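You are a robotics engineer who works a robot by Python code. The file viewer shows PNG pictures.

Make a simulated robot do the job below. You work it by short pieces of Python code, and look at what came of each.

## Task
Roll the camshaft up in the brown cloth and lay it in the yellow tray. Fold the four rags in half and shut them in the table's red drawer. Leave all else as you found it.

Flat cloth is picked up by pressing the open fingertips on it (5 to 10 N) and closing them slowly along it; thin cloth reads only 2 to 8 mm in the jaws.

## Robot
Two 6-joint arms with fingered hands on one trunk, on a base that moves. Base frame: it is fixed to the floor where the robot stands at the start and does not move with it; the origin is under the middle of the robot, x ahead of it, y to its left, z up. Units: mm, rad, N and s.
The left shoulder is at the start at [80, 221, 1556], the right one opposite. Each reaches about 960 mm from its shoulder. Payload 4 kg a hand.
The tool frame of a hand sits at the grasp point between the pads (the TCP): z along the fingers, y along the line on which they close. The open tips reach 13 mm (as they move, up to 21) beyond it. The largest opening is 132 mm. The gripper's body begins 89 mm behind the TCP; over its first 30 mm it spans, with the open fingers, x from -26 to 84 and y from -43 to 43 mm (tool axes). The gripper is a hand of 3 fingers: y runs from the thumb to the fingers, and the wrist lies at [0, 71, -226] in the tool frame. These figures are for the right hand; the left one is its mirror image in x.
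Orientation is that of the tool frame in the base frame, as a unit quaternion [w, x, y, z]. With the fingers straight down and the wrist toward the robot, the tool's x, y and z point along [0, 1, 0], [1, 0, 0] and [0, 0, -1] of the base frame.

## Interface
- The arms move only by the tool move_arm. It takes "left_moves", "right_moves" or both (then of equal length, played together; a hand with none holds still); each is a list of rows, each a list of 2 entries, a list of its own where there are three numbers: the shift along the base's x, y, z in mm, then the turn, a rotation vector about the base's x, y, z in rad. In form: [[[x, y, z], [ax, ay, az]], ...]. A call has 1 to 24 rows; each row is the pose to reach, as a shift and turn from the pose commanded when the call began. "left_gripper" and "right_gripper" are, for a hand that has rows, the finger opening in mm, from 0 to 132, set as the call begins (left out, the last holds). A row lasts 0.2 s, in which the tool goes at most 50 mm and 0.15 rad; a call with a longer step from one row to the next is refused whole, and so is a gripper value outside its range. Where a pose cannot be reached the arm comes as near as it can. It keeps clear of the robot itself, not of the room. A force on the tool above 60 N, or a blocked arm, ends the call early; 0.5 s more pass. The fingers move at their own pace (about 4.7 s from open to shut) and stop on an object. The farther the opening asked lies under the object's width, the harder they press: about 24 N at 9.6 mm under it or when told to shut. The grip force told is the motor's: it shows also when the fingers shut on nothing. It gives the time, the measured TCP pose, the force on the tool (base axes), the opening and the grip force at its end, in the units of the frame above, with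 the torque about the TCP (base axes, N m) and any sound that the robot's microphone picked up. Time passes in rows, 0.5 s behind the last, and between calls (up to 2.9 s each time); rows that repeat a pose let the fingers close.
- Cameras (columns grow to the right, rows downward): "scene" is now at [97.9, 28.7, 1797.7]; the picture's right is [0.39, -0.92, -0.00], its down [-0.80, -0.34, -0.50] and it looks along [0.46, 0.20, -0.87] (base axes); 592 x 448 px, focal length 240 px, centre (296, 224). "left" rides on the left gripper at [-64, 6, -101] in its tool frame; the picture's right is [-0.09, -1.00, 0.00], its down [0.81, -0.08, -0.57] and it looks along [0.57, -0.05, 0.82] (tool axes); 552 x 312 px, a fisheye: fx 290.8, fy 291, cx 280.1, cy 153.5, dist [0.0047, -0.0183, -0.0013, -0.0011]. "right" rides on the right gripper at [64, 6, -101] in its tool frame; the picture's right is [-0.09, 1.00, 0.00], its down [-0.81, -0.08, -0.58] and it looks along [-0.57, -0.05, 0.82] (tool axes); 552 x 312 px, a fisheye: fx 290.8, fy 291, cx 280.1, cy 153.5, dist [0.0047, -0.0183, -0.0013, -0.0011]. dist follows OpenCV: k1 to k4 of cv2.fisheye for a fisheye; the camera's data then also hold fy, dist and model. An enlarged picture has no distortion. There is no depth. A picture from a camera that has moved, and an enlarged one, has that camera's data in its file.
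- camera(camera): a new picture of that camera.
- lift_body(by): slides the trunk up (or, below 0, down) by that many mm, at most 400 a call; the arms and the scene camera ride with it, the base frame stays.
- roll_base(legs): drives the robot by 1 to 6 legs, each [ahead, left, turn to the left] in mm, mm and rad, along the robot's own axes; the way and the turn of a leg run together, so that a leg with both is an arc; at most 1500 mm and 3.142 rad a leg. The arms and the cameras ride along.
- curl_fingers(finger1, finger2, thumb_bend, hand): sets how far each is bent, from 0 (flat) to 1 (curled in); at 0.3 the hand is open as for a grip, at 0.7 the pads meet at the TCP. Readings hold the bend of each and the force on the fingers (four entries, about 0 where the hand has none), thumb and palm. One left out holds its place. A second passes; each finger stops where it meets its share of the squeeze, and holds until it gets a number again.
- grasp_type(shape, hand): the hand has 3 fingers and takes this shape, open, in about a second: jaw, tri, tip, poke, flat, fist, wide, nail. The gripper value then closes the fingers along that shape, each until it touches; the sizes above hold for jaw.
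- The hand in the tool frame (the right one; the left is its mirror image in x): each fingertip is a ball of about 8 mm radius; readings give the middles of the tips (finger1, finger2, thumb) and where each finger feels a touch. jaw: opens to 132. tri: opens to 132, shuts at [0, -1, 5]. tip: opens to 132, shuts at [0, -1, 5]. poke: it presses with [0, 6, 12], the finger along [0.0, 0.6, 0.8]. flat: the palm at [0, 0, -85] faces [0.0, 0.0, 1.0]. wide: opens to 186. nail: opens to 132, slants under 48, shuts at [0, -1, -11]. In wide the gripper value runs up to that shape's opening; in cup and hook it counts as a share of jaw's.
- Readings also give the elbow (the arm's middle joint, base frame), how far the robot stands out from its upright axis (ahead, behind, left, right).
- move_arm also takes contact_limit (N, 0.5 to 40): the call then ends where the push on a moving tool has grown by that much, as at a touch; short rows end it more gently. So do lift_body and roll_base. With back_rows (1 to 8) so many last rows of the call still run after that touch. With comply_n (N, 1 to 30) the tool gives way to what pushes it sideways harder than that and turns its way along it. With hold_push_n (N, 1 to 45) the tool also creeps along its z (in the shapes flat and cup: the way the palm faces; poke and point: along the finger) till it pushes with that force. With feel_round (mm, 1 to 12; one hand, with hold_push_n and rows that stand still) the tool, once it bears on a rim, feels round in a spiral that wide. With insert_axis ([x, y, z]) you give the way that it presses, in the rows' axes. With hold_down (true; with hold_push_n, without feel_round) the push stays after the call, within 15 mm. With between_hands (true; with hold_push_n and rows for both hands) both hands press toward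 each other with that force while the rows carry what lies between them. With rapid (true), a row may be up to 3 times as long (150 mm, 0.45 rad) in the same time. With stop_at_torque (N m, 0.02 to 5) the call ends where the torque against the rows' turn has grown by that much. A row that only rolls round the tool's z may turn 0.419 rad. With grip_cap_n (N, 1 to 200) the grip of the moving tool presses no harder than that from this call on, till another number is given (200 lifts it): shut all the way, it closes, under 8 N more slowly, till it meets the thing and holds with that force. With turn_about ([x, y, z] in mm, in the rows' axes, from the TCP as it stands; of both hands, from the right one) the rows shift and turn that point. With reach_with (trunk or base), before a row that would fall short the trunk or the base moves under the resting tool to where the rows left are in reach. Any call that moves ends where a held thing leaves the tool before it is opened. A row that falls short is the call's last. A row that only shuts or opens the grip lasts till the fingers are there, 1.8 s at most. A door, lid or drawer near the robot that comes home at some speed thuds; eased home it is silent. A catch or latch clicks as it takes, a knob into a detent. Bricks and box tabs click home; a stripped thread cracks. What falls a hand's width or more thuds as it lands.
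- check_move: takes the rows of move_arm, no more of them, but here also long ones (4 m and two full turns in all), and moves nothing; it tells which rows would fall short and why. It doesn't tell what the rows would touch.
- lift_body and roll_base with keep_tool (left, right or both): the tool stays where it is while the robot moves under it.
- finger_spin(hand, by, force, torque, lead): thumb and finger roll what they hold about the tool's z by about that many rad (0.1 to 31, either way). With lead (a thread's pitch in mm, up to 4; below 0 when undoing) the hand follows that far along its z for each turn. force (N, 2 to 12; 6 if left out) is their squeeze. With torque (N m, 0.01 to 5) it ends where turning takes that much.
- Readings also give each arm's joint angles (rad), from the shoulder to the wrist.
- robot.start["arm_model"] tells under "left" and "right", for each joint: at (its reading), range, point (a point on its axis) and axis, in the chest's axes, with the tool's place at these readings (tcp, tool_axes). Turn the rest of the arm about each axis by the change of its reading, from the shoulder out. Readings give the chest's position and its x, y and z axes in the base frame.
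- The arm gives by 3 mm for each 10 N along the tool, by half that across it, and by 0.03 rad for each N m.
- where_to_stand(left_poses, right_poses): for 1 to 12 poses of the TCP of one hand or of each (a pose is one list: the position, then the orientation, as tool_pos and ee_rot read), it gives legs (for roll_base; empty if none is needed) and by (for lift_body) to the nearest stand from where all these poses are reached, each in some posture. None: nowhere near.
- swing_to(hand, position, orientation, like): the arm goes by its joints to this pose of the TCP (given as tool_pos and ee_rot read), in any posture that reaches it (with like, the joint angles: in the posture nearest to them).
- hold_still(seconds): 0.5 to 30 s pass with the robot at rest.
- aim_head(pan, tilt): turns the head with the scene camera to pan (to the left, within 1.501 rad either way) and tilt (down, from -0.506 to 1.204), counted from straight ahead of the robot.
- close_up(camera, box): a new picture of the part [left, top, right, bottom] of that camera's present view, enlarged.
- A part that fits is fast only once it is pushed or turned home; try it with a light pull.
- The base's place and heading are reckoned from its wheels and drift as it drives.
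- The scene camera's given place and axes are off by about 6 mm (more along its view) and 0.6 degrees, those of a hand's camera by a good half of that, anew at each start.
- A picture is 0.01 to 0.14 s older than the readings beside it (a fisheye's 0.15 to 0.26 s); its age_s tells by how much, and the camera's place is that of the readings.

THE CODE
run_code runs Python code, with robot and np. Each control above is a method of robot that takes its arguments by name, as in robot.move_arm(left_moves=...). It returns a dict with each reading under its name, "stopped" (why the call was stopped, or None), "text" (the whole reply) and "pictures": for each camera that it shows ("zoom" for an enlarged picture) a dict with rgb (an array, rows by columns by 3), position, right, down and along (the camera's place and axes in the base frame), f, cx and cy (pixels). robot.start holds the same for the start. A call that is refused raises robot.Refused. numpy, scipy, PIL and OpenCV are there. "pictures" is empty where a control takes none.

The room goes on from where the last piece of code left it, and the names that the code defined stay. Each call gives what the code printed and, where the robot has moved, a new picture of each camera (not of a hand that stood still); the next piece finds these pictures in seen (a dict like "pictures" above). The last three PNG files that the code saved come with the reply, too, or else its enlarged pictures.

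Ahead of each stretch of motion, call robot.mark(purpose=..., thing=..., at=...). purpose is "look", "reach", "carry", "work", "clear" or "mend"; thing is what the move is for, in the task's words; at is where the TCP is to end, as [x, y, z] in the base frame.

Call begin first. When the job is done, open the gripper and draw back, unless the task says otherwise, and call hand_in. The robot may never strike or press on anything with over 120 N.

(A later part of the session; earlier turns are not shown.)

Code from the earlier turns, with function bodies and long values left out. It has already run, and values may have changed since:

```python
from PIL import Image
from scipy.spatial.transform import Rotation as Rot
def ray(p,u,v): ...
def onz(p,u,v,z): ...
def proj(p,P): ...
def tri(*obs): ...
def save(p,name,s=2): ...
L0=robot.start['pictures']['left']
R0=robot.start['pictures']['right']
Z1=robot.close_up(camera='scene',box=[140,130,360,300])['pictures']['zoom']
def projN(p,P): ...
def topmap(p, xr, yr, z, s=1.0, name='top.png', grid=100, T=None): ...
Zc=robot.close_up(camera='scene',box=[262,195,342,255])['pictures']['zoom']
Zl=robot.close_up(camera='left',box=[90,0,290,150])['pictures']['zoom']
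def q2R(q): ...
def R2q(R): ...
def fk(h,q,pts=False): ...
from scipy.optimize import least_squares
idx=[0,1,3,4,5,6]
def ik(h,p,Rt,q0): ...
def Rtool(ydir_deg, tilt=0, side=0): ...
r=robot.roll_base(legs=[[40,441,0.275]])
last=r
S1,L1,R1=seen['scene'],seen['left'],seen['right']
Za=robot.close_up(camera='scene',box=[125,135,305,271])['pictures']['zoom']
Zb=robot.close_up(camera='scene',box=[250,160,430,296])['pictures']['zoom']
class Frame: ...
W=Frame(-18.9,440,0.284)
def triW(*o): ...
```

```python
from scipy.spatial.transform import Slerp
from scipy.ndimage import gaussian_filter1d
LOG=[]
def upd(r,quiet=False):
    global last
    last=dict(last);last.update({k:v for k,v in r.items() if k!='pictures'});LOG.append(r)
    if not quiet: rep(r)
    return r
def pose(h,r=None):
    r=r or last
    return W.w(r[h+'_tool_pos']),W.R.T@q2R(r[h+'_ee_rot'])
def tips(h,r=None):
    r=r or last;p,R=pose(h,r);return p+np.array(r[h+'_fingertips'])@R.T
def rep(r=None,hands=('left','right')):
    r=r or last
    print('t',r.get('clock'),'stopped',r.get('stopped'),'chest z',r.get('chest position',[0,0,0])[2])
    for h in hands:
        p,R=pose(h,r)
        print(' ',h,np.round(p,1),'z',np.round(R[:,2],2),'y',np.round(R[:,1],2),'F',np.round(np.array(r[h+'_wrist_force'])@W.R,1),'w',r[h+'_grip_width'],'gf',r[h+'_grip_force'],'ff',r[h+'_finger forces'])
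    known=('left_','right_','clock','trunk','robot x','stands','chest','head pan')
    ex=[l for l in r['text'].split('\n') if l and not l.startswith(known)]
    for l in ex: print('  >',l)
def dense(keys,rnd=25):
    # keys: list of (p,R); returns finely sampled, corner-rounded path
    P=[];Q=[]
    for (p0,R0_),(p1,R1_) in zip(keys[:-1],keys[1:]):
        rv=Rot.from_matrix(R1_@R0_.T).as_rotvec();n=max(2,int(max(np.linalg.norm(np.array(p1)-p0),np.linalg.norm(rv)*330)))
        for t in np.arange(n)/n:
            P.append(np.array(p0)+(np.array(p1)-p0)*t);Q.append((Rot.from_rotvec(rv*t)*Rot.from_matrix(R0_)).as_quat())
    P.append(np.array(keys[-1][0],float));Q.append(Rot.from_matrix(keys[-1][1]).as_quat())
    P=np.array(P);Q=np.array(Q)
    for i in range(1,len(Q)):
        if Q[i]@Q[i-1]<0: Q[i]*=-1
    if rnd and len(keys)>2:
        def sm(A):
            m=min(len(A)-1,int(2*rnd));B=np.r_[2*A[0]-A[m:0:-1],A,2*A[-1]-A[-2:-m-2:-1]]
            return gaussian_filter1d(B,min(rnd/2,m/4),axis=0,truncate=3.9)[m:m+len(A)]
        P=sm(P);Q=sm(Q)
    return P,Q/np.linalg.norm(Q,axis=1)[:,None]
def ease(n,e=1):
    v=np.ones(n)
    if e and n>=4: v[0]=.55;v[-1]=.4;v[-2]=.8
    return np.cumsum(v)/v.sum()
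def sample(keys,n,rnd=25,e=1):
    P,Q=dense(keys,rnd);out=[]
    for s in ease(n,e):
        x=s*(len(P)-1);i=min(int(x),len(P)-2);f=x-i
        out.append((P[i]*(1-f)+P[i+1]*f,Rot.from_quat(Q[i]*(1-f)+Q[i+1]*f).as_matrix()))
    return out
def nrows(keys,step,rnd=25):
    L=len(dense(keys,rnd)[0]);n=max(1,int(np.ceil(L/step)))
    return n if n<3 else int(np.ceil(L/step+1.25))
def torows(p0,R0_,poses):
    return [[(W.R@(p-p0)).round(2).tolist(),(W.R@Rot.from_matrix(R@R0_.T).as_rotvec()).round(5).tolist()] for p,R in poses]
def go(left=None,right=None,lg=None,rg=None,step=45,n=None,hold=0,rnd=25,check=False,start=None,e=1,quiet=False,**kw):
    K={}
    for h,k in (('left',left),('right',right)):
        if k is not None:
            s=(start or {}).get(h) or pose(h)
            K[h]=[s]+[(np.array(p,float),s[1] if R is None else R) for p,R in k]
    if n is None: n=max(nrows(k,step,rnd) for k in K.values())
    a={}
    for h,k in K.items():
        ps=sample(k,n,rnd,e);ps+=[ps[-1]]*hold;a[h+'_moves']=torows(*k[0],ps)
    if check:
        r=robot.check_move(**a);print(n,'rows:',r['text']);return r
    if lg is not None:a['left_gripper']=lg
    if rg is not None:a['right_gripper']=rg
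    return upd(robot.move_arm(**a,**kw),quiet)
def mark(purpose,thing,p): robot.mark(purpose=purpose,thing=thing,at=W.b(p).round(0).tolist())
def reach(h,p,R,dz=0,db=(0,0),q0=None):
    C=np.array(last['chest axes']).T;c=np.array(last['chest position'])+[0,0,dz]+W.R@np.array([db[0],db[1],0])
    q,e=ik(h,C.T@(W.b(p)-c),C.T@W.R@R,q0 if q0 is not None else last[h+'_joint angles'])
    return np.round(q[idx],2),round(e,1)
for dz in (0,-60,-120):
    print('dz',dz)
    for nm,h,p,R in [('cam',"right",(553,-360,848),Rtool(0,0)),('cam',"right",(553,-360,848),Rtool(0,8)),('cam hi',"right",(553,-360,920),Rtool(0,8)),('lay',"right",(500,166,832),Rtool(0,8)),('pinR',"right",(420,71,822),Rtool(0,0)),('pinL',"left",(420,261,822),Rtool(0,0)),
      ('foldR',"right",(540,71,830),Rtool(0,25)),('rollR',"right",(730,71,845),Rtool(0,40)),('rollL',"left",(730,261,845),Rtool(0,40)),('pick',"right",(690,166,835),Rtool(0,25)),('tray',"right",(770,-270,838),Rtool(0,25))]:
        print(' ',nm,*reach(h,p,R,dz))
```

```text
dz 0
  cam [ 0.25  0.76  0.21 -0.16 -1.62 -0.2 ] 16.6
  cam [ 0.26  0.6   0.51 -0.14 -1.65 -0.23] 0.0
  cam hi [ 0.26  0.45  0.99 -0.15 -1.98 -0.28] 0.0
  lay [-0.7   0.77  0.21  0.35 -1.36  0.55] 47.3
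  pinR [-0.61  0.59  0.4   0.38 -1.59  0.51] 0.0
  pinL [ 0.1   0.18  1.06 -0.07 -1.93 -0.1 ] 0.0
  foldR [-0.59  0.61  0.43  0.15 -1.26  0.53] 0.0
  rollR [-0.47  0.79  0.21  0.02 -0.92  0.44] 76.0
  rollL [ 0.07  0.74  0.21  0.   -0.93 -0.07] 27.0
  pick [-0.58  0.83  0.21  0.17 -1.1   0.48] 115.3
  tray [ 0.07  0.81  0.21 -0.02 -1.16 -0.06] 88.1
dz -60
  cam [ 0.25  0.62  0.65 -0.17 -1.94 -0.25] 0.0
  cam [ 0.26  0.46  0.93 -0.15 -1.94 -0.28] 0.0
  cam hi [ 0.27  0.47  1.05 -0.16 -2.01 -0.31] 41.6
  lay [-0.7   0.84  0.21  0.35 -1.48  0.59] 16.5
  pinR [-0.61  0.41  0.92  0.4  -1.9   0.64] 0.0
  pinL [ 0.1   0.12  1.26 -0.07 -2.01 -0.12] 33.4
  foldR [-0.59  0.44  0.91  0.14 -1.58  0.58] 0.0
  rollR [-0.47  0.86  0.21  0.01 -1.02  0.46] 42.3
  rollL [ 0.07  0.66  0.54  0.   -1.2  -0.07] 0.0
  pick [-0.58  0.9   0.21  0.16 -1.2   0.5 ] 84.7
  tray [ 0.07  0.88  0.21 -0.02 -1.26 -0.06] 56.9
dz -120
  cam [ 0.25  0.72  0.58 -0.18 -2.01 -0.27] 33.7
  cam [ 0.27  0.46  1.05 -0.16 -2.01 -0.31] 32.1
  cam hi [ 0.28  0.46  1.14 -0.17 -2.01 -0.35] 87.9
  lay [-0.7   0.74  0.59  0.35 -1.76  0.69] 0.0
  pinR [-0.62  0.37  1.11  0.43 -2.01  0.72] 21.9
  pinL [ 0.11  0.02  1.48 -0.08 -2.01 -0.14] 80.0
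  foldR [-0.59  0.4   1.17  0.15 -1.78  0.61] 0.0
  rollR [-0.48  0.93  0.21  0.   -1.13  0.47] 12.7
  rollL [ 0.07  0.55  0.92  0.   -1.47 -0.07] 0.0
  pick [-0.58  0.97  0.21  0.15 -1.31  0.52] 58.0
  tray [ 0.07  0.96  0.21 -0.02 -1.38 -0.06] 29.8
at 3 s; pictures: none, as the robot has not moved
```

```python
qR90=[-0.1,0.2,0,1,0.7,-1.3,1.4];qL90=[-0.1,0.2,0,1,0.7,-1.3,1.4]
for dz in (-60,-100,-140,-200):
    print('dz',dz)
    for nm,h,p,R,q0 in [('cam',"right",(553,-360,848),Rtool(0,14),None),('cam hi',"right",(553,-360,900),Rtool(0,20),None),('mid',"right",(540,-200,910),Rtool(0,22),None),('lay',"right",(510,166,832),Rtool(0,12),None),
      ('pinR',"right",(415,81,822),Rtool(-90,0),qR90),('pinL',"left",(415,251,822),Rtool(90,0),qL90),
      ('foldR',"right",(480,81,900),Rtool(-90,0,10),qR90),('foldL',"left",(480,251,900),Rtool(90,0,-10),qL90),('rollR',"right",(720,81,845),Rtool(-90,0,10),qR90),('rollL',"left",(720,251,845),Rtool(90,0,-10),qL90),
      ('pick',"right",(680,166,835),Rtool(0,25),None),('pick180',"right",(680,166,835),Rtool(180,0),[-0.2,0,0,1.3,0.4,-0.7,2.6]),('tray',"right",(765,-270,838),Rtool(0,25),None)]:
        print(' ',nm,*reach(h,p,R,dz,q0=q0))
print(Rtool(-90,0,10),Rtool(90,0,-10))
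```

```text
dz -60
  cam [ 0.28  0.38  1.08 -0.13 -1.89 -0.29] 0.0
  cam hi [ 0.29  0.28  1.37 -0.11 -1.99 -0.32] 0.0
  mid [-0.05  0.16  1.55  0.01 -2.01  0.05] 6.3
  lay [-0.7   0.84  0.21  0.31 -1.42  0.6 ] 12.3
  pinR [-0.6   0.1   1.35  0.63 -1.1   1.98] 0.0
  pinL [ 0.29 -0.05  1.52  0.67 -1.68  1.28] 0.0
  foldR [-0.57  0.13  1.53  0.53 -1.17  1.99] 0.0
  foldL [ 0.27 -0.01  1.69  0.72 -1.7   1.33] 0.0
  rollR [-0.37  0.87  0.21  0.87 -0.77  1.33] 49.0
  rollL [ 0.16  0.85  0.21  0.8  -1.13  0.96] 23.6
  pick [-0.59  0.89  0.21  0.16 -1.2   0.51] 78.6
  pick180 [-0.47  0.88  0.03  0.5  -0.06  3.  ] 129.7
  tray [ 0.08  0.88  0.21 -0.02 -1.27 -0.06] 53.3
dz -100
  cam [ 0.28  0.36  1.22 -0.13 -2.01 -0.31] 3.2
  cam hi [ 0.29  0.27  1.46 -0.11 -2.01 -0.33] 23.2
  mid [-0.05  0.13  1.64  0.01 -2.01  0.06] 33.3
  lay [-0.7   0.75  0.5   0.31 -1.64  0.67] 0.0
  pinR [-0.6   0.08  1.49  0.6  -1.2   2.06] 0.0
  pinL [ 0.29 -0.07  1.66  0.68 -1.77  1.35] 0.0
  foldR [-0.57  0.14  1.64  0.51 -1.27  2.05] 0.0
  foldL [ 0.27 -0.    1.8   0.74 -1.79  1.4 ] 0.0
  rollR [-0.37  0.92  0.21  0.82 -0.83  1.4 ] 29.5
  rollL [ 0.16  0.9   0.21  0.78 -1.2   1.01] 4.5
  pick [-0.59  0.94  0.21  0.15 -1.27  0.52] 60.3
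  pick180 [-0.46  0.93  0.03  0.48 -0.13  3.  ] 129.2
  tray [ 0.08  0.93  0.21 -0.02 -1.34 -0.06] 34.7
dz -140
  cam [ 0.28  0.34  1.29 -0.14 -2.01 -0.32] 33.3
  cam hi [ 0.3   0.24  1.55 -0.11 -2.01 -0.34] 50.6
  mid [-0.05  0.11  1.74  0.01 -2.01  0.06] 59.3
  lay [-0.7   0.67  0.78  0.32 -1.82  0.73] 0.0
  pinR [-0.6   0.07  1.61  0.58 -1.3   2.13] 0.0
  pinL [ 0.29 -0.07  1.78  0.7  -1.86  1.43] 0.0
  foldR [-0.57  0.15  1.74  0.5  -1.37  2.11] 0.0
  foldL [ 0.27  0.02  1.9   0.76 -1.87  1.49] 0.0
  rollR [-0.37  0.97  0.21  0.78 -0.89  1.46] 11.9
  rollL [ 0.17  0.75  0.62  0.73 -1.4   1.2 ] 0.0
  pick [-0.59  0.99  0.21  0.15 -1.35  0.54] 43.7
  pick180 [-0.45  0.98  0.03  0.46 -0.2   3.  ] 132.8
  tray [ 0.08  0.98  0.21 -0.02 -1.42 -0.07] 17.9
dz -200
  cam [ 0.29  0.31  1.43 -0.14 -2.01 -0.35] 76.4
  cam hi [ 0.31  0.21  1.69 -0.11 -2.01 -0.36] 89.7
  mid [-0.05  0.07  1.88  0.01 -2.01  0.06] 96.6
  lay [-0.7   0.64  1.01  0.34 -2.01  0.8 ] 1.2
  pinR [-0.6   0.09  1.77  0.56 -1.44  2.22] 0.0
  pinL [ 0.29 -0.06  1.94  0.74 -1.99  1.55] 0.0
  foldR [-0.57  0.2   1.86  0.49 -1.52  2.19] 0.0
  foldL [ 0.27  0.07  2.02  0.81 -2.    1.62] 0.0
  rollR [-0.37  0.87  0.59  0.66 -1.12  1.68] 0.0
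  rollL [ 0.17  0.7   0.91  0.72 -1.57  1.35] 0.0
  pick [-0.59  1.07  0.21  0.15 -1.46  0.56] 22.3
  pick180 [-0.44  1.06  0.03  0.43 -0.33  3.  ] 142.9
  tray [ 0.08  0.96  0.44 -0.02 -1.65 -0.07] 0.0
[[ 0.985  0.     0.174]
 [ 0.    -1.     0.   ]
 [ 0.174  0.    -0.985]] [[-0.985  0.     0.174]
 [ 0.     1.    -0.   ]
 [-0.174  0.    -0.985]]
at 3 s; pictures: none, as the robot has not moved
```

```python
mark('reach','camshaft',(552,-358,846))
r=go(right=[((552,-250,960),Rtool(0,10)),((548,-358,915),Rtool(0,10))],rg=70)
print(last['right_fingertips'],last['right_joint angles'])
R2=r['pictures']['right'];save(R2,'a.png')
```

```text
t 4.0 stopped None chest z 1556.0
  left [366.1 224.2 973.7] z [ 0.48  0.   -0.88] y [0.88 0.01 0.48] F [0.  0.  0.2] w 132.0 gf 0.1 ff [0.1, 0.0, 0.0, 0.1, 0.0, 0.0]
  right [563.8  23.5 970.8] z [ 0. -0. -1.] y [ 1. -0.  0.] F [0.3 0.3 0.3] w 79.4 gf 0.0 ff [0.0, 0.0, 0.0, 0.0, 0.0, 0.0]
  > right hand out of reach, approached as far as the arm can: row 1 (row 1: joint 5 at its end (1 is at the shoulder); short by 21.0 mm and 0.017 rad)
  > right joints allow a turn about the tool's z of: [2.443, 0.0]
[[11.5, 46.6, 5.0], [-12.2, 47.1, 4.2], [-0.4, -47.8, 3.9]] [-0.41, 0.723, 0.0, 0.658, 0.288, -2.016, 0.452]
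Traceback (most recent call last):
  File "code11", line 5, in <module>
    R2=r['pictures']['right'];save(R2,'a.png')
       ~~~~~~~~~~~~~^^^^^^^^^
KeyError: 'right'
at 4 s; pictures: scene, right
```

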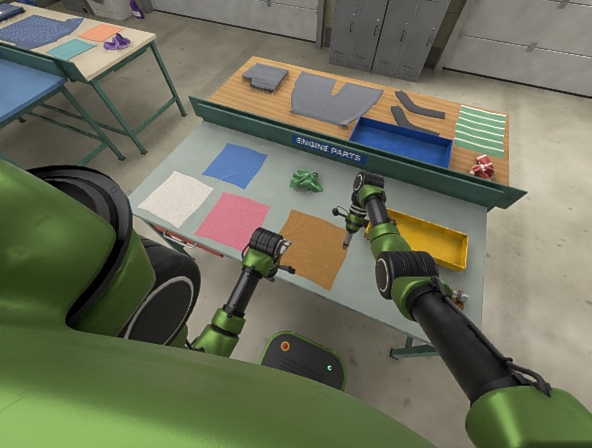

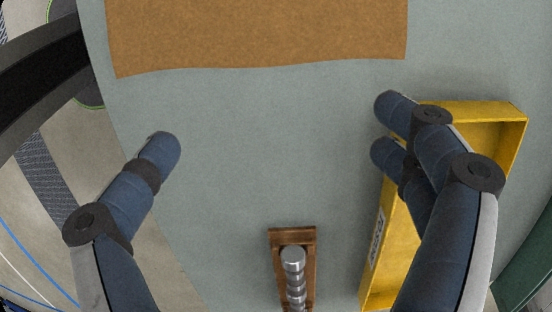

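```python
_go=go
def go(left=None,right=None,force=False,**kw):
    if not force and not kw.get('check'):
        ck={k:kw[k] for k in ('step','n','hold','rnd','start','e') if k in kw}
        import io,contextlib
        with contextlib.redirect_stdout(io.StringIO()): c=_go(left,right,check=True,**ck)
        if 'short' in c['text'] or 'out of reach' in c['text']:
            raise RuntimeError('CHECK: '+c['text'])
    return _go(left,right,**kw)
def cam(c): return robot.camera(camera=c)['pictures'][c]
path=[((565,-60,955),Rtool(0,16)),((555,-250,935),Rtool(0,15)),((545,-358,912),Rtool(0,12))]
c=_go(right=path,check=True);print(c.keys())
```

```text
10 rows: right hand would fall short: row 1, 2, 3, 4, 5, 6, 7, 8, 9, 10 (row 1: joint 5 at its end (1 is at the shoulder); short by 20.0 mm and 0.07 rad; another posture of the arm reaches the last pose; with reach_with the robot looks for a place from which the rows are in reach)
right fingertips at the last pose, as now bent (base frame): [[644.0, 271.0, 917.0], [650.0, 248.0, 917.0], [562.0, 235.0, 899.0]]
dict_keys(['stopped', 'text', 'right hand would fall short', 'right fingertips at the last pose, as now bent (base frame)', 'pictures'])
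at 4 s; pictures: scene
```

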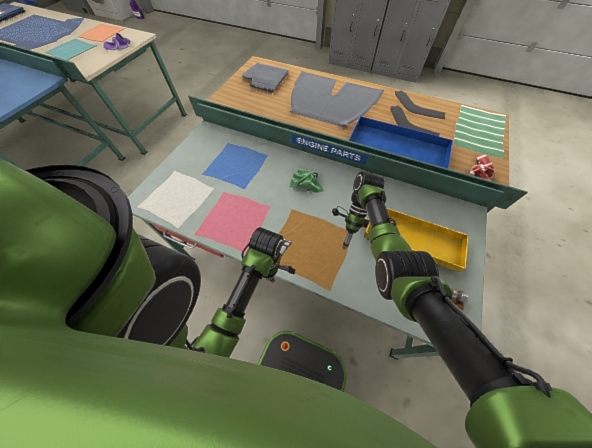

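```python
def trace(h,path,n=None,dz=0,db=(0,0),start=None,q0=None,step=45):
    k=[start or pose(h)]+[(np.array(p,float),R) for p,R in path];n=n or nrows(k,step)
    q=np.array(q0 if q0 is not None else last[h+'_joint angles'],float)
    for p,R in sample(k,n):
        qq,e=reach(h,p,R,dz,db,q);q[idx]=qq;print('  ',np.round(p),qq,e)
trace('right',path)
for path in ([((564,20,930),Rtool(0,8))],[((564,20,970),Rtool(0,8))],[((564,20,930),Rtool(0,0))],[((564,-10,935),Rtool(0,8)),((555,-250,915),Rtool(0,15)),((545,-358,912),Rtool(0,12))]):
    _go(right=path,check=True)
```

```text
[564.   1. 967.] [-0.39  0.64  0.8   0.25 -2.01  0.43] 5.5
   [565. -40. 959.] [-0.34  0.45  1.1   0.17 -2.01  0.38] 2.4
   [564. -83. 953.] [-0.27  0.36  1.23  0.12 -2.    0.3 ] 0.0
   [ 561. -128.  948.] [-0.18  0.33  1.26  0.08 -2.01  0.2 ] 1.5
   [ 559. -172.  943.] [-0.09  0.31  1.28  0.04 -2.01  0.11] 2.9
   [ 557. -217.  938.] [-0.    0.3   1.28  0.   -2.01  0.01] 2.0
   [ 554. -261.  932.] [ 0.09  0.3   1.26 -0.04 -2.   -0.09] 0.0
   [ 550. -305.  923.] [ 0.18  0.33  1.2  -0.08 -1.98 -0.19] 0.0
   [ 547. -340.  916.] [ 0.24  0.36  1.13 -0.12 -1.95 -0.26] 0.0
   [ 545. -358.  912.] [ 0.28  0.38  1.09 -0.14 -1.93 -0.29] 0.0
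2 rows: every row is in reach
right fingertips at the last pose, as now bent (base frame): [[556.0, 640.0, 932.0], [563.0, 617.0, 932.0], [473.0, 603.0, 920.0]]
2 rows: every row is in reach
right fingertips at the last pose, as now bent (base frame): [[556.0, 640.0, 972.0], [563.0, 617.0, 972.0], [473.0, 603.0, 960.0]]
1 rows: right hand would fall short: row 1 (row 1: the arm is stretched; short by 6.0 mm and 0.0 rad; no clear posture reaches the last pose from here; it does with the base 450.0 mm ahead and 0.0 to the left; it does with the tool turned by [0.454, -0.244, 0.0] rad about the base axes; with reach_with the robot looks for a place from which the rows are in reach)
right fingertips at the last pose, as now bent (base frame): [[556.0, 640.0, 926.0], [563.0, 616.0, 926.0], [472.0, 603.0, 926.0]]
11 rows: every row is in reach
right fingertips at the last pose, as now bent (base frame): [[644.0, 271.0, 917.0], [650.0, 248.0, 917.0], [562.0, 235.0, 899.0]]
at 4 s; pictures: scene
```

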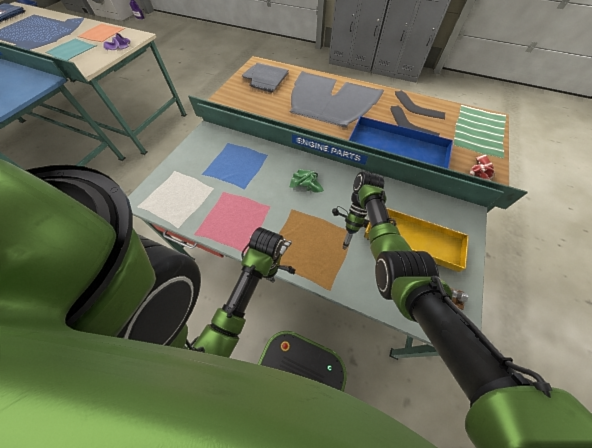

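```python
def go(left=None,right=None,force=False,**kw):
    if not force and not kw.get('check'):
        ck={k:kw[k] for k in ('step','n','hold','rnd','start','e') if k in kw}
        import io,contextlib
        with contextlib.redirect_stdout(io.StringIO()): c=_go(left,right,check=True,**ck)
        if 'fall short' in c['text']:
            raise RuntimeError('CHECK: '+c['text'])
    return _go(left,right,**kw)
mark('reach','camshaft',(552,-358,846))
r=go(right=[((564,-10,935),Rtool(0,8)),((555,-250,915),Rtool(0,15)),((545,-358,912),Rtool(0,12))],rg=70)
print(last['right_fingertips'],last['right_joint angles'],r['pictures'].keys())
R2=cam('right');save(R2,'a.png')
```

```text
t 7.4 stopped None chest z 1556.0
  left [366.  223.  973.9] z [ 0.48  0.   -0.88] y [0.88 0.01 0.48] F [ 0.2 -0.1  0.3] w 132.0 gf 0.0 ff [0.1, 0.0, 0.0, 0.0, 0.0, 0.0]
  right [ 544.7 -359.3  911.9] z [ 0.21 -0.   -0.98] y [0.98 0.   0.21] F [-0.1  1.1 -1.1] w 69.7 gf 0.1 ff [0.1, 0.1, 0.0, 0.0, 0.1, 0.0]
  > right joints allow a turn about the tool's z of: [3.316, -2.618]
[[11.0, 42.4, 4.9], [-11.4, 41.9, 5.8], [0.0, -44.1, 3.3]] [0.281, 0.367, 0.0, 1.107, -0.14, -1.937, -0.298] dict_keys([])
at 7 s; pictures: scene, right, a.png
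```

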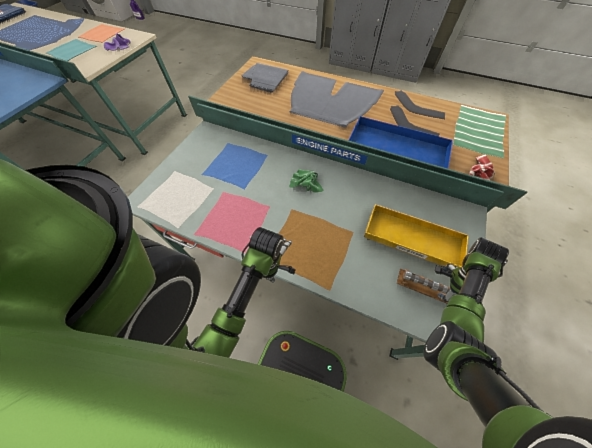

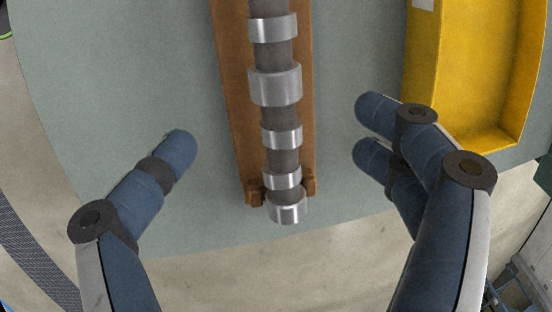

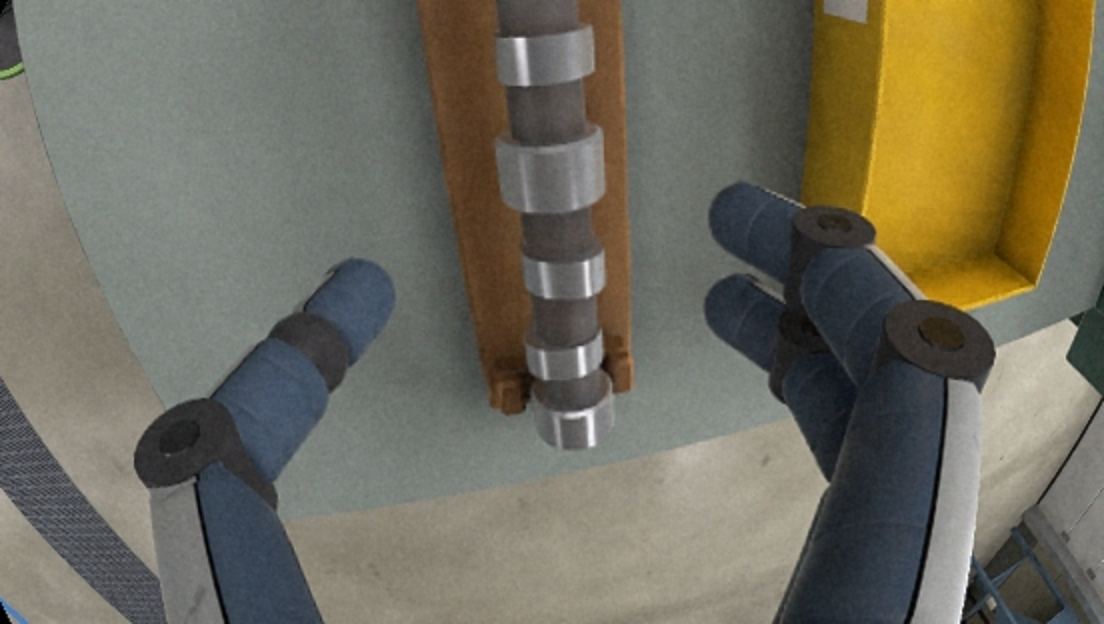

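```python
Zs=robot.close_up(camera='scene',box=[385,240,485,316])['pictures']['zoom']
Zr=robot.close_up(camera='right',box=[190,0,430,240])['pictures']['zoom']
save(R1,'b.png')
for f in tips('right'): print(f,proj(Zs,W.b(f)),proj(R2,W.b(f))*2)
```

```text
[ 587.2   -348.269  916.075] [314.063 182.97 ] [760.6   209.134]
[ 586.932 -370.67   915.103] [349.291 197.093] [748.894 295.605]
[ 502.335 -359.392  899.344] [302.164 318.201] [366.222 288.256]
at 7 s; pictures: b.png
```

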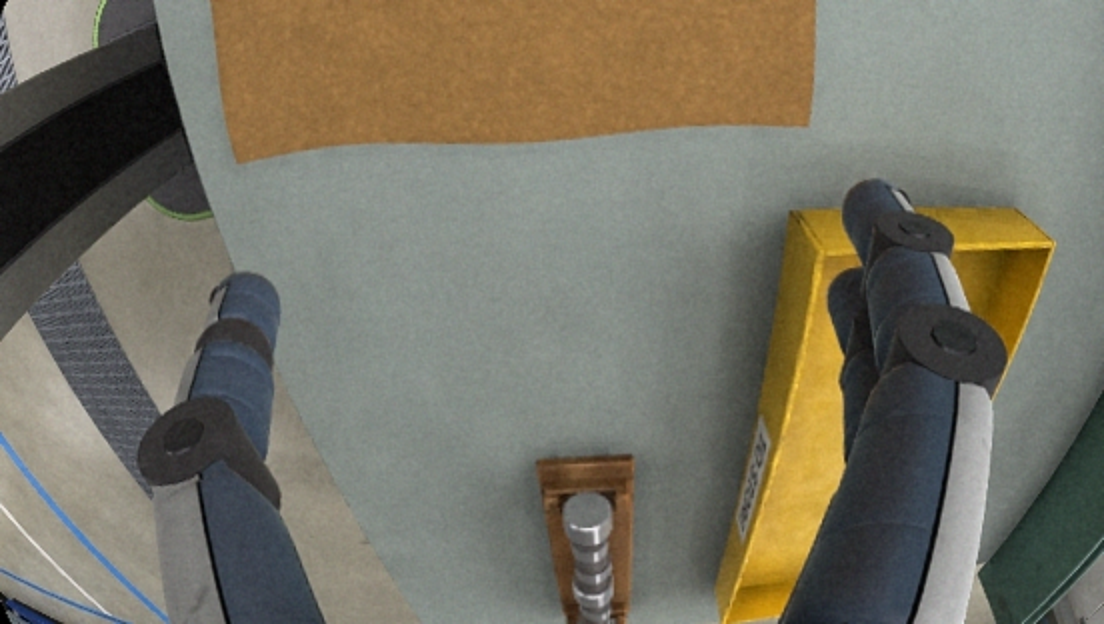

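View /workdir/runs/start0

```text
23M	/workdir/runs/start0
712K	/workdir/runs/start0/a.png
720K	/workdir/runs/start0/b.png
424K	/workdir/runs/start0/c.png
4.0K	/workdir/runs/start0/now.json
11M	/workdir/runs/start0/pics
4.0K	/workdir/runs/start0/pics/000_left.json
240K	/workdir/runs/start0/pics/000_left.png
4.0K	/workdir/runs/start0/pics/000_right.json
276K	/workdir/runs/start0/pics/000_right.png
4.0K	/workdir/runs/start0/pics/000_scene.json
328K	/workdir/runs/start0/pics/000_scene.png
4.0K	/workdir/runs/start0/pics/001_left.json
236K	/workdir/runs/start0/pics/001_left.png
4.0K	/workdir/runs/start0/pics/001_right.json
276K	/workdir/runs/start0/pics/001_right.png
4.0K	/workdir/runs/start0/pics/001_scene.json
328K	/workdir/runs/start0/pics/001_scene.png
4.0K	/workdir/runs/start0/pics/002_zoom.json
316K	/workdir/runs/start0/pics/002_zoom.png
4.0K	/workdir/runs/start0/pics/003_zoom.json
320K	/workdir/runs/start0/pics/003_zoom.png
4.0K	/workdir/runs/start0/pics/004_zoom.json
332K	/workdir/runs/start0/pics/004_zoom.png
4.0K	/workdir/runs/start0/pics/005_zoom.json
320K	/workdir/runs/start0/pics/005_zoom.png
4.0K	/workdir/runs/start0/pics/006_zoom.json
280K	/workdir/runs/start0/pics/006_zoom.png
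4.0K	/workdir/runs/start0/pics/007_zoom.json
400K	/workdir/runs/start0/pics/007_zoom.png
4.0K	/workdir/runs/start0/pics/008_zoom.json
272K	/workdir/runs/start0/pics/008_zoom.png
4.0K	/workdir/runs/start0/pics/010_left.json
240K	/workdir/runs/start0/pics/010_left.png
4.0K	/workdir/runs/start0/pics/010_right.json
276K	/workdir/runs/start0/pics/010_right.png
4.0K	/workdir/runs/start0/pics/010_scene.json
356K	/workdir/runs/start0/pics/010_scene.png
4.0K	/workdir/runs/start0/pics/011_zoom.json
340K	/workdir/runs/start0/pics/011_zoom.png
4.0K	/workdir/runs/start0/pics/012_zoom.json
308K	/workdir/runs/start0/pics/012_zoom.png
4.0K	/workdir/runs/start0/pics/013_zoom.json
336K	/workdir/runs/start0/pics/013_zoom.png
4.0K	/workdir/runs/start0/pics/015_left.json
240K	/workdir/runs/start0/pics/015_left.png
4.0K	/workdir/runs/start0/pics/015_right.json
276K	/workdir/runs/start0/pics/015_right.png
4.0K	/workdir/runs/start0/pics/015_scene.json
356K	/workdir/runs/start0/pics/015_scene.png
4.0K	/workdir/runs/start0/pics/017_left.json
240K	/workdir/runs/start0/pics/017_left.png
4.0K	/workdir/runs/start0/pics/017_right.json
280K	/workdir/runs/start0/pics/017_right.png
4.0K	/workdir/runs/start0/pics/017_scene.json
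356K	/workdir/runs/start0/pics/017_scene.png
4.0K	/workdir/runs/start0/pics/022_left.json
240K	/workdir/runs/start0/pics/022_left.png
4.0K	/workdir/runs/start0/pics/022_right.json
276K	/workdir/runs/start0/pics/022_right.png
4.0K	/workdir/runs/start0/pics/022_scene.json
356K	/workdir/runs/start0/pics/022_scene.png
4.0K	/workdir/runs/start0/pics/025_right.json
276K	/workdir/runs/start0/pics/025_right.png
4.0K	/workdir/runs/start0/pics/026_left.json
240K	/workdir/runs/start0/pics/026_left.png
4.0K	/workdir/runs/start0/pics/026_right.json
276K	/workdir/runs/start0/pics/026_right.png
4.0K	/workdir/runs/start0/pics/026_scene.json
360K	/workdir/runs/start0/pics/026_scene.png
4.0K	/workdir/runs/start0/pics/027_zoom.json
320K	/workdir/runs/start0/pics/027_zoom.png
4.0K	/workdir/runs/start0/pics/028_zoom.json
460K	/workdir/runs/start0/pics/028_zoom.png
0	/workdir/runs/start0/printed.txt
752K	/workdir/runs/start0/top.png
```

```python
Image.fromarray(Zs['rgb']).save('a.png')
print('mid',triW((R2,551.5/2,169/2),(R1,593/2,581/2)))
print('tray near-right top', [W.w(onz(R2,*uv,z)) for uv in [(1035/2,290/2)] for z in (855,860)])
for z in (835,840,845,850):
    a=W.w(onz(R2,498/2,173/2,z));b=W.w(onz(R2,605/2,165/2,z));c=W.w(onz(R2,572/2,408/2,z));d=W.w(onz(R1,588/2,510/2,z))
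    print(z,'mid',(a+b)/2,'dia',np.linalg.norm(a-b).round(1),'right journal',c,'left end',d)
```

```text
mid (array([ 555.94 , -365.716,  832.473]), array([1.6, 1.6]))
tray near-right top [array([ 831.675, -459.589,  855.   ]), array([ 822.032, -454.355,  860.   ])]
835 mid [ 557.41  -364.964  835.   ] dia 35.9 right journal [ 555.252 -473.62   835.   ] left end [ 556.504 -251.583  835.   ]
840 mid [ 556.599 -362.993  840.   ] dia 34.8 right journal [ 554.502 -468.581  840.   ] left end [ 556.758 -244.415  840.   ]
845 mid [ 555.788 -361.022  845.   ] dia 33.8 right journal [ 553.751 -463.543  845.   ] left end [ 557.013 -237.246  845.   ]
850 mid [ 554.977 -359.051  850.   ] dia 32.8 right journal [ 553.001 -458.505  850.   ] left end [ 557.268 -230.077  850.   ]
at 7 s; pictures: a.png
```

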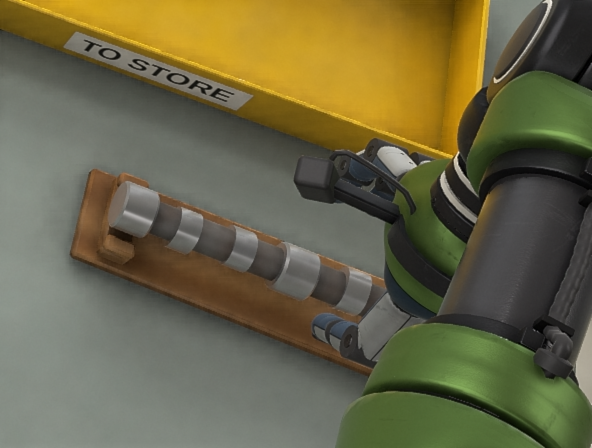

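```python
CAL={'scene':np.zeros(6),'left':np.zeros(6),'right':np.zeros(6)}
def corr(p,name,c=None):
    c=CAL[name] if c is None else c
    A=np.c_[p['right'],p['down'],p['along']];U,_,Vt=np.linalg.svd(A);A=U@Vt
    B=A@Rot.from_rotvec(c[:3]).as_matrix();q=dict(p)
    q['right'],q['down'],q['along']=B.T;q['position']=np.array(p['position'])+A@c[3:];return q
r_s1=LOGS1=None
# known points: (picture,camera,base point,u,v,sigma px)
KN=[]
def tipb(r,h,i): return np.array(r[h+'_tool_pos'])+q2R(r[h+'_ee_rot'])@np.array(r[h+'_fingertips'][i])
st=robot.start
r1={'right_tool_pos':[514.8,622.0,971.6],'right_ee_rot':[0.001,0.6,0.8,0.001],'right_fingertips':st['right_fingertips'],'left_tool_pos':[270.5,755.4,974.1],'left_ee_rot':[0.147,0.579,0.777,0.197],'left_fingertips':st['left_fingertips']}
KN+=[(Zs,'scene',tipb(last,'right',2),324,327,2.5),(Zb,'scene',tipb(r1,'right',2),301,307,2),(Zb,'scene',tipb(r1,'left',0),132,272,2),(Zb,'scene',tipb(r1,'left',1),113,265,2),(Zb,'scene',tipb(r1,'left',2),77,396,2.5)]
KN+=[(R2,'right',tipb(last,'right',2),179.5,147.5,2),(R2,'right',tipb(last,'right',0),372.5,109,2),(R2,'right',tipb(last,'right',1),369,154,2),(R1,'right',tipb(r1,'right',2),123.5,151,2),(R1,'right',tipb(r1,'right',0),437,105.5,2)]
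KN+=[(L1,'left',tipb(r1,'left',2),432,147,2),(L1,'left',tipb(r1,'left',0),111,100,2),(L1,'left',tipb(r1,'left',1),120,143,2)]
# free points: list of obs, flag on table
FP=[([(Zb,'scene',265,431),(R1,'right',118.5,81)],1),([(Zb,'scene',137,162),(L1,'left',144,79)],1),([(Za,'scene',477,235),(L1,'left',164,141)],1),([(Za,'scene',226,329),(L1,'left',290,298)],1),
 ([(Zs,'scene',298,271),(R2,'right',275.7,84.5),(R1,'right',296.5,290.5)],0),([(Zs,'scene',92,170),(R1,'right',316.5,228)],0),([(Zs,'scene',70,256),(R1,'right',268.5,230.5)],0),([(Zs,'scene',126,208),(R1,'right',294,255)],0),
 ([(Z1,'scene',249,178),(L0,'left',188,228)],1),([(Z1,'scene',197,319),(L0,'left',323,277)],1),([(Z1,'scene',531,381),(R0,'right',191,78)],1),([(Zc,'scene',277,209),(Zl,'left',231,243)],0),([(Zc,'scene',69,262),(Zl,'left',388,442)],0)]
def fitcal(zt=None):
    X0=[tri(*[(p,u,v) for p,n,u,v in o])[0] for o,_ in FP]
    def f(x):
        C={'scene':x[0:6],'left':x[6:12],'right':x[12:18]};z=x[18];res=[]
        for n,(a,b) in dict(scene=(0.008,5),left=(0.005,2.5),right=(0.005,2.5)).items(): res+=list(C[n][:3]/a)+list(C[n][3:]/b)
        if zt is not None: res.append((z-zt)/0.7)
        for p,n,P,u,v,s in KN: res+=list((proj(corr(p,n,C[n]),P)-[u,v])/s)
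        for i,(o,ft) in enumerate(FP):
            X=x[19+3*i:22+3*i]
            for p,n,u,v in o: res+=list((proj(corr(p,n,C[n]),X)-[u,v])/1.5)
            if ft: res.append((X[2]-z)/1.0)
        return np.array(res)
    s=least_squares(f,np.r_[np.zeros(18),805,np.ravel(X0)],x_scale=np.r_[([.01]*3+[5]*3)*3,5,[5]*3*len(FP)])
    for i,n in enumerate(CAL): CAL[n]=s.x[6*i:6*i+6]
    print(CAL,'table z',s.x[18],'rms',np.sqrt(np.mean(s.fun**2)))
    return s.x[19:].reshape(-1,3)
X=fitcal();print(W.w(X[:8]))
```

```text
{'scene': array([ 0.002, -0.01 ,  0.   , -2.85 , -1.974,  0.176]), 'left': array([-0.001, -0.001,  0.   ,  2.001,  0.328,  1.366]), 'right': array([-0.001,  0.002, -0.001,  2.498, -1.718, -1.801])} table z 797.588174969745 rms 0.4868796060049768
[[ 386.473   12.349  797.842]
 [ 696.489  326.083  797.637]
 [ 667.373  434.046  797.451]
 [ 381.759  693.32   797.495]
 [ 560.365 -363.631  836.517]
 [ 594.16  -230.472  804.652]
 [ 524.909 -229.334  803.603]
 [ 560.012 -249.411  835.932]]
at 7 s; pictures: none, as the robot has not moved
```

```python
_cam=cam
def cam(c): return corr(_cam(c),c)
def zoom(c,box): return corr(robot.close_up(camera=c,box=box)['pictures']['zoom'],c)
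def P(p,u,v,z): return W.w(onz(p,u,v,z))
ZT=798
mark('reach','camshaft',(559.5,-364,839))
r=go(right=[((552,-363,875),Rtool(0,10)),((559.3,-364,839),Rtool(0,9))],rg=62,step=28)
print(tips('right'))
r=go(right=[(pose('right')[0],None)],n=1,rg=20,force=True)
print(tips('right'),last['right_joint angles'])
```

```text
t 8.9 stopped None chest z 1556.0
  left [365.9 223.  974. ] z [ 0.48  0.   -0.88] y [0.88 0.01 0.48] F [-0.1  0.1  0.4] w 132.0 gf 0.0 ff [0.0, 0.0, 0.0, 0.0, 0.0, 0.0]
  right [ 558.8 -364.6  839. ] z [ 0.16 -0.   -0.99] y [ 0.99 -0.    0.16] F [0.  1.1 0. ] w 61.8 gf 0.1 ff [0.1, 0.0, 0.0, 0.0, 0.0, 0.0]
  > right joints allow a turn about the tool's z of: [0.873, -2.618]
[[ 598.009 -351.983  840.158]
 [ 598.43  -376.685  840.541]
 [ 520.226 -364.19   828.408]]
t 11.1 stopped None chest z 1555.9
  left [366.5 222.5 974. ] z [ 0.48  0.   -0.88] y [0.88 0.01 0.48] F [-0.1  0.1  0.5] w 132.0 gf 0.1 ff [0.0, 0.0, 0.1, 0.1, 0.0, 0.0]
  right [ 558.9 -364.   838.2] z [ 0.16  0.   -0.99] y [ 0.99 -0.01  0.16] F [ 0.9  0.4 -3.7] w 32.1 gf 24.1 ff [10.2, 10.3, 0.0, 0.0, 21.1, 0.0]
  > right joints allow a turn about the tool's z of: [0.873, -2.618]
[[ 583.528 -351.9    836.593]
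 [ 582.641 -375.996  836.928]
 [ 538.214 -363.97   832.047]] [0.276, 0.649, 0.0, 0.389, -0.136, -1.56, -0.232]
at 11 s; pictures: scene, right
```

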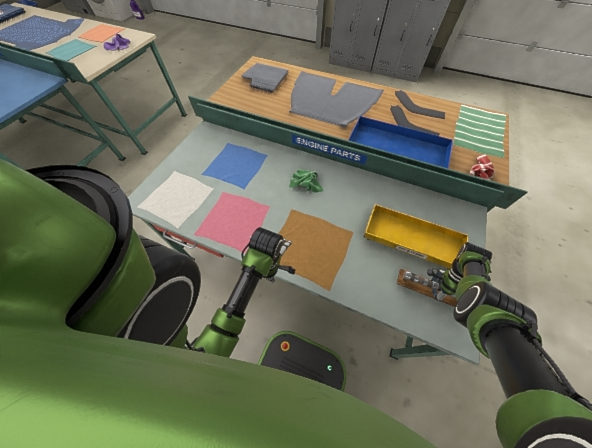

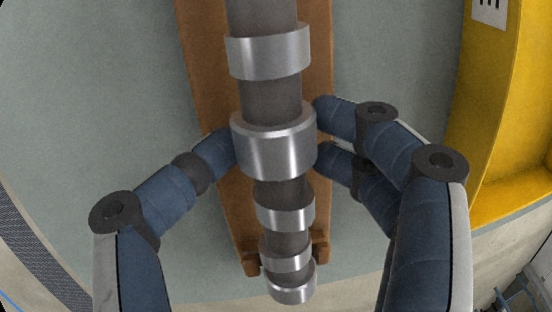

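```python
mark('carry','camshaft',(520,170,818))
r=go(right=[((559,-364,870),Rtool(0,10)),((545,-330,905),Rtool(0,14))],step=22)
print(tips('right'),last['right_torque'])
Zb2=zoom('scene',[260,190,400,296])
topmap(Zb2,(340,760),(-80,420),ZT,1.6,'a.png',T=W.b,grid=50);
```

```text
t 12.6 stopped None chest z 1556.0
  left [366.6 222.7 973.9] z [ 0.48  0.   -0.88] y [0.88 0.01 0.48] F [0.  0.  0.2] w 132.0 gf 0.0 ff [0.1, 0.1, 0.1, 0.0, 0.0, 0.0]
  right [ 544.3 -330.   909.1] z [ 0.24 -0.   -0.97] y [0.97 0.   0.24] F [  0.3   0.8 -10.2] w 31.7 gf 24.1 ff [10.0, 10.0, 0.1, 0.0, 21.7, 0.1]
  > right joints allow a turn about the tool's z of: [3.316, -2.793]
[[ 568.91  -317.764  909.43 ]
 [ 568.185 -341.865  909.826]
 [ 524.21  -330.226  901.288]] [-0.17, -0.06, -0.04]
at 13 s; pictures: scene, right, a.png
```

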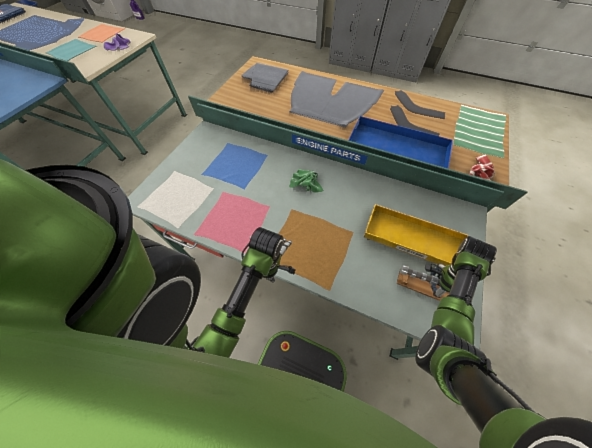

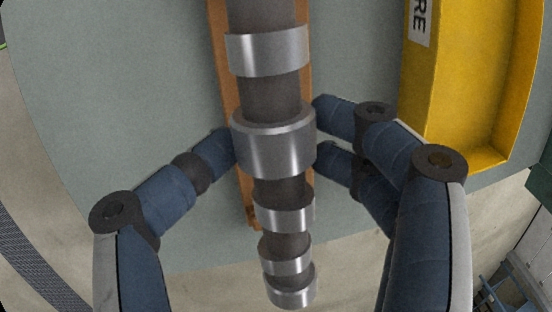

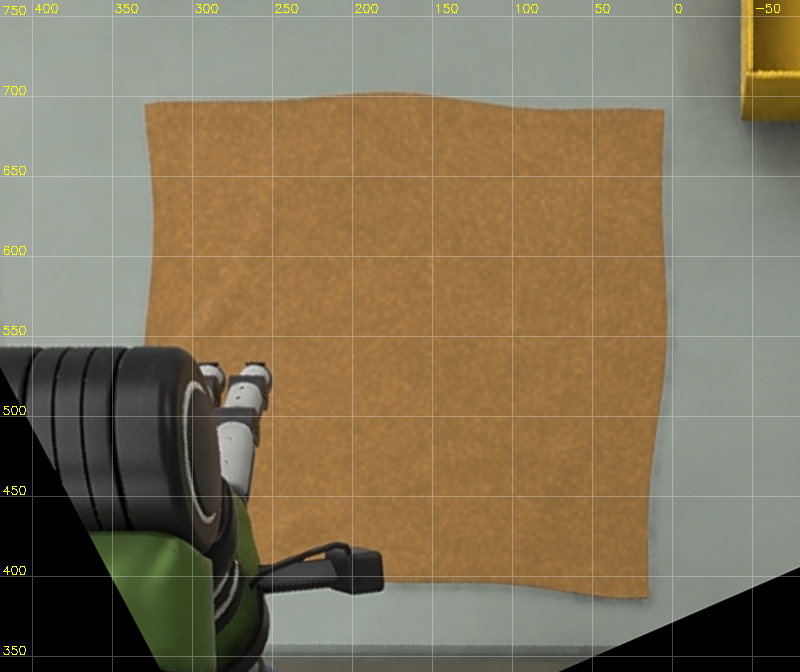

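```python
mark('carry','camshaft',(497,171,820))
r=upd(robot.roll_base(legs=[[90,171,0]]))
print(last['robot x, y, heading'],W.w(last['chest position']),last['stands out'])
Zb2=zoom('scene',[270,205,430,326])
topmap(Zb2,(340,760),(-80,420),ZT,1.6,'a.png',T=W.b,grid=50);
```

```text
t 15.1 stopped None chest z 1556.0
  left [455.2 391.4 974.2] z [ 0.48  0.01 -0.88] y [0.88 0.01 0.48] F [0.3 0.2 0.2] w 132.0 gf 0.1 ff [0.1, 0.1, 0.1, 0.0, 0.1, 0.1]
  right [ 633.9 -161.1  908.1] z [ 0.24 -0.   -0.97] y [0.97 0.   0.24] F [  0.3   1.4 -10. ] w 31.2 gf 24.1 ff [10.0, 9.5, 0.1, 0.0, 21.3, 0.1]
[15.3, 625.9, 0.287] [  89.459  167.65  1556.   ] [620.0, 290.0, 290.0, 380.0]
at 15 s; pictures: scene, right, left, a.png
```

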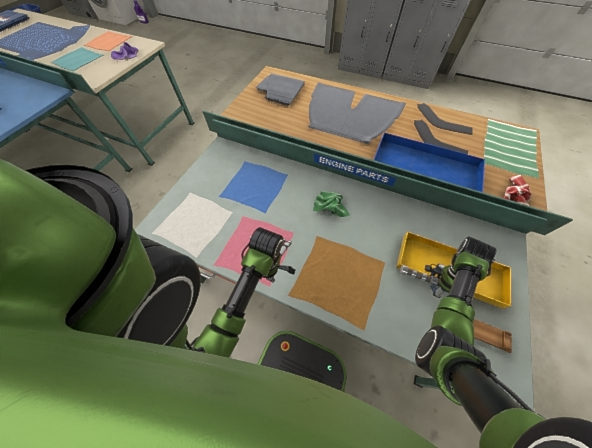

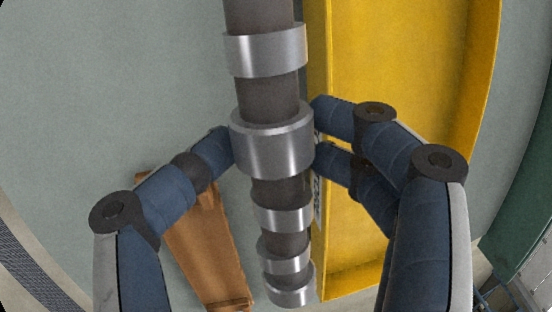

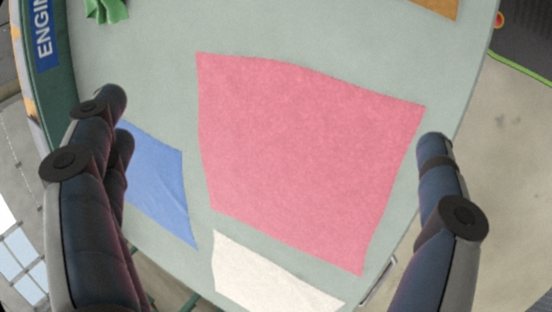

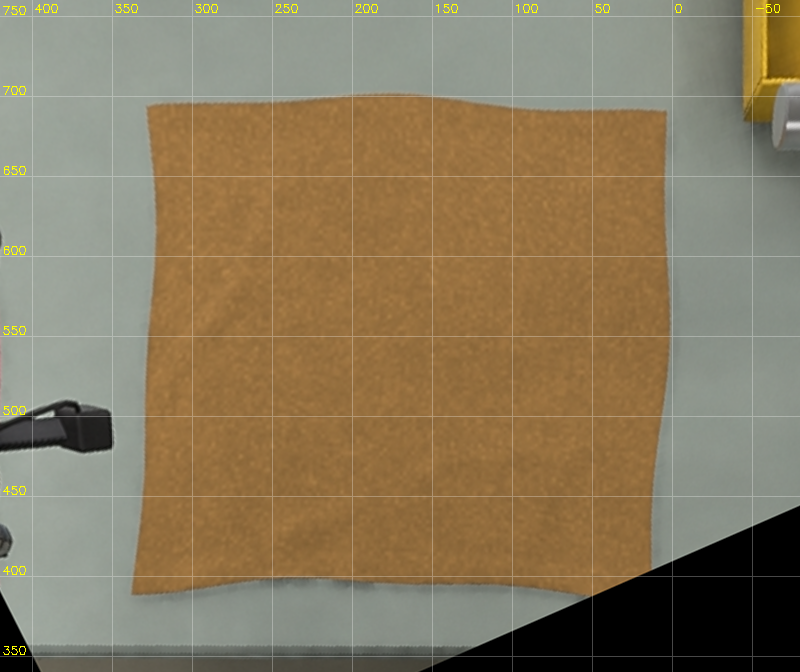

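```python
mark('carry','camshaft',(498,169,819))
r=go(right=[((560,-20,895),Rtool(0,15)),((505,130,865),Rtool(0,9)),((498,169,832),Rtool(0,7))],step=40)
r=go(right=[((498,169,810),Rtool(0,7))],n=5,e=0,contact_limit=7)
print(tips('right'),last['right_torque'])
```

```text
t 18.5 stopped None chest z 1556.0
  left [455.8 393.4 973.6] z [ 0.48  0.   -0.88] y [0.88 0.01 0.48] F [0.  0.  0.4] w 132.0 gf 0.1 ff [0.1, 0.0, 0.0, 0.1, 0.0, 0.1]
  right [498.  170.4 830.9] z [ 0.12 -0.   -0.99] y [0.99 0.   0.12] F [  0.1   0.7 -10.1] w 31.0 gf 24.1 ff [10.6, 9.9, 0.0, 0.0, 21.2, 0.0]
  > right joints allow a turn about the tool's z of: [2.443, -3.665]
t 20.2 stopped stopped in row 5 (right hand): the force on the tool changed by as much as was asked; the commanded pose now lies on the row's line, as far along as the tool got chest z 1555.9
  left [456.1 393.5 973.4] z [ 0.48  0.   -0.88] y [0.88 0.01 0.48] F [0.2 0.4 0.3] w 132.0 gf 0.1 ff [0.0, 0.0, 0.0, 0.0, 0.0, 0.0]
  right [498.  169.  817.6] z [ 0.12  0.   -0.99] y [ 0.99 -0.    0.12] F [ 0.1  0.5 -6.7] w 31.5 gf 23.7 ff [10.8, 11.4, 0.0, 0.0, 22.9, 0.0]
  > right joints allow a turn about the tool's z of: [2.269, -3.665]
  > stopped in row 5 (right hand): the force on the tool changed by as much as was asked; the commanded pose now lies on the row's line, as far along as the tool got
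[[521.013 180.91  815.793]
 [521.322 156.011 814.694]
 [476.923 169.756 812.1  ]] [-0.1, 0.05, 0.02]
at 20 s; pictures: scene, right
```

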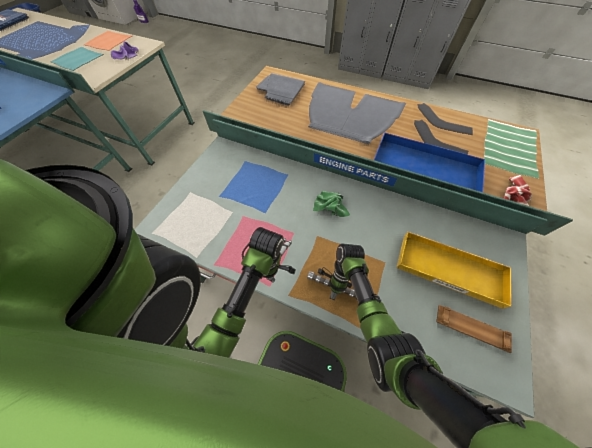

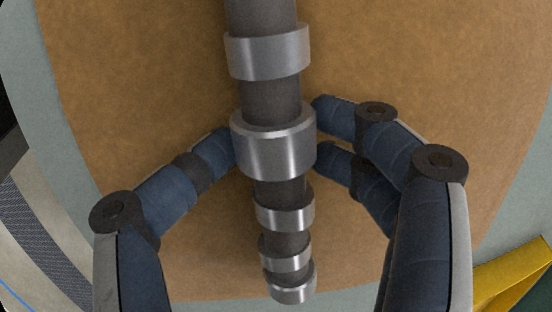

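```python
mark('clear','camshaft',(498,169,817))
r=go(right=[((498,169,816.5),Rtool(0,7))],n=1,rg=52,force=True)
print(tips('right'))
```

```text
t 21.1 stopped None chest z 1556.1
  left [455.5 393.3 973.5] z [ 0.48  0.   -0.88] y [0.88 0.01 0.48] F [0.3 0.3 0. ] w 132.0 gf 0.0 ff [0.0, 0.0, 0.1, 0.1, 0.0, 0.1]
  right [498.8 169.6 817.4] z [ 0.12  0.   -0.99] y [ 0.99 -0.    0.12] F [ 1.8 -0.1  3. ] w 41.8 gf 0.0 ff [0.1, 0.0, 0.0, 0.0, 0.1, 0.1]
  > right joints allow a turn about the tool's z of: [2.269, -3.665]
[[528.017 181.344 816.773]
 [528.039 158.244 816.591]
 [471.811 169.841 810.889]]
at 21 s; pictures: scene, right
```

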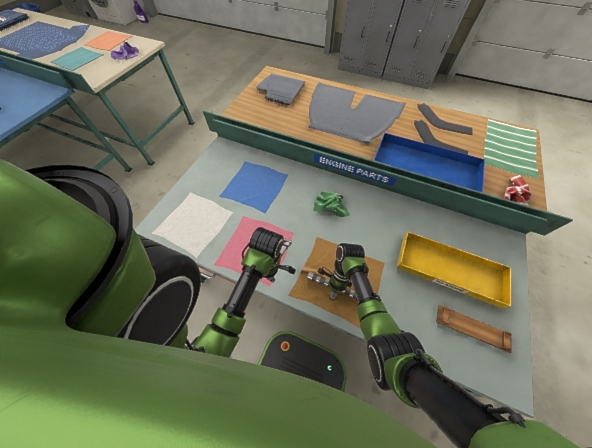

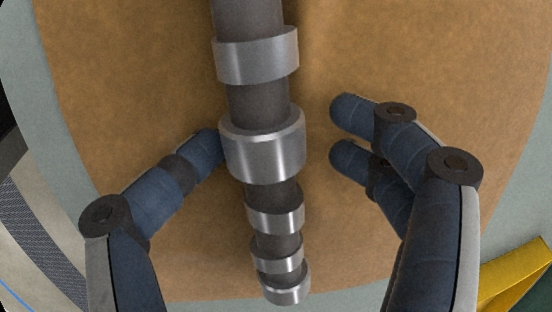

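```python
R3=cam('right');save(R3,'a.png')
Z=zoom('scene',[280,230,400,321]);Image.fromarray(Z['rgb']).save('b.png')
topmap(Z,(340,760),(-80,420),ZT,1.6,'c.png',T=W.b,grid=50);
```

```text
at 22 s; pictures: a.png, b.png, c.png
```

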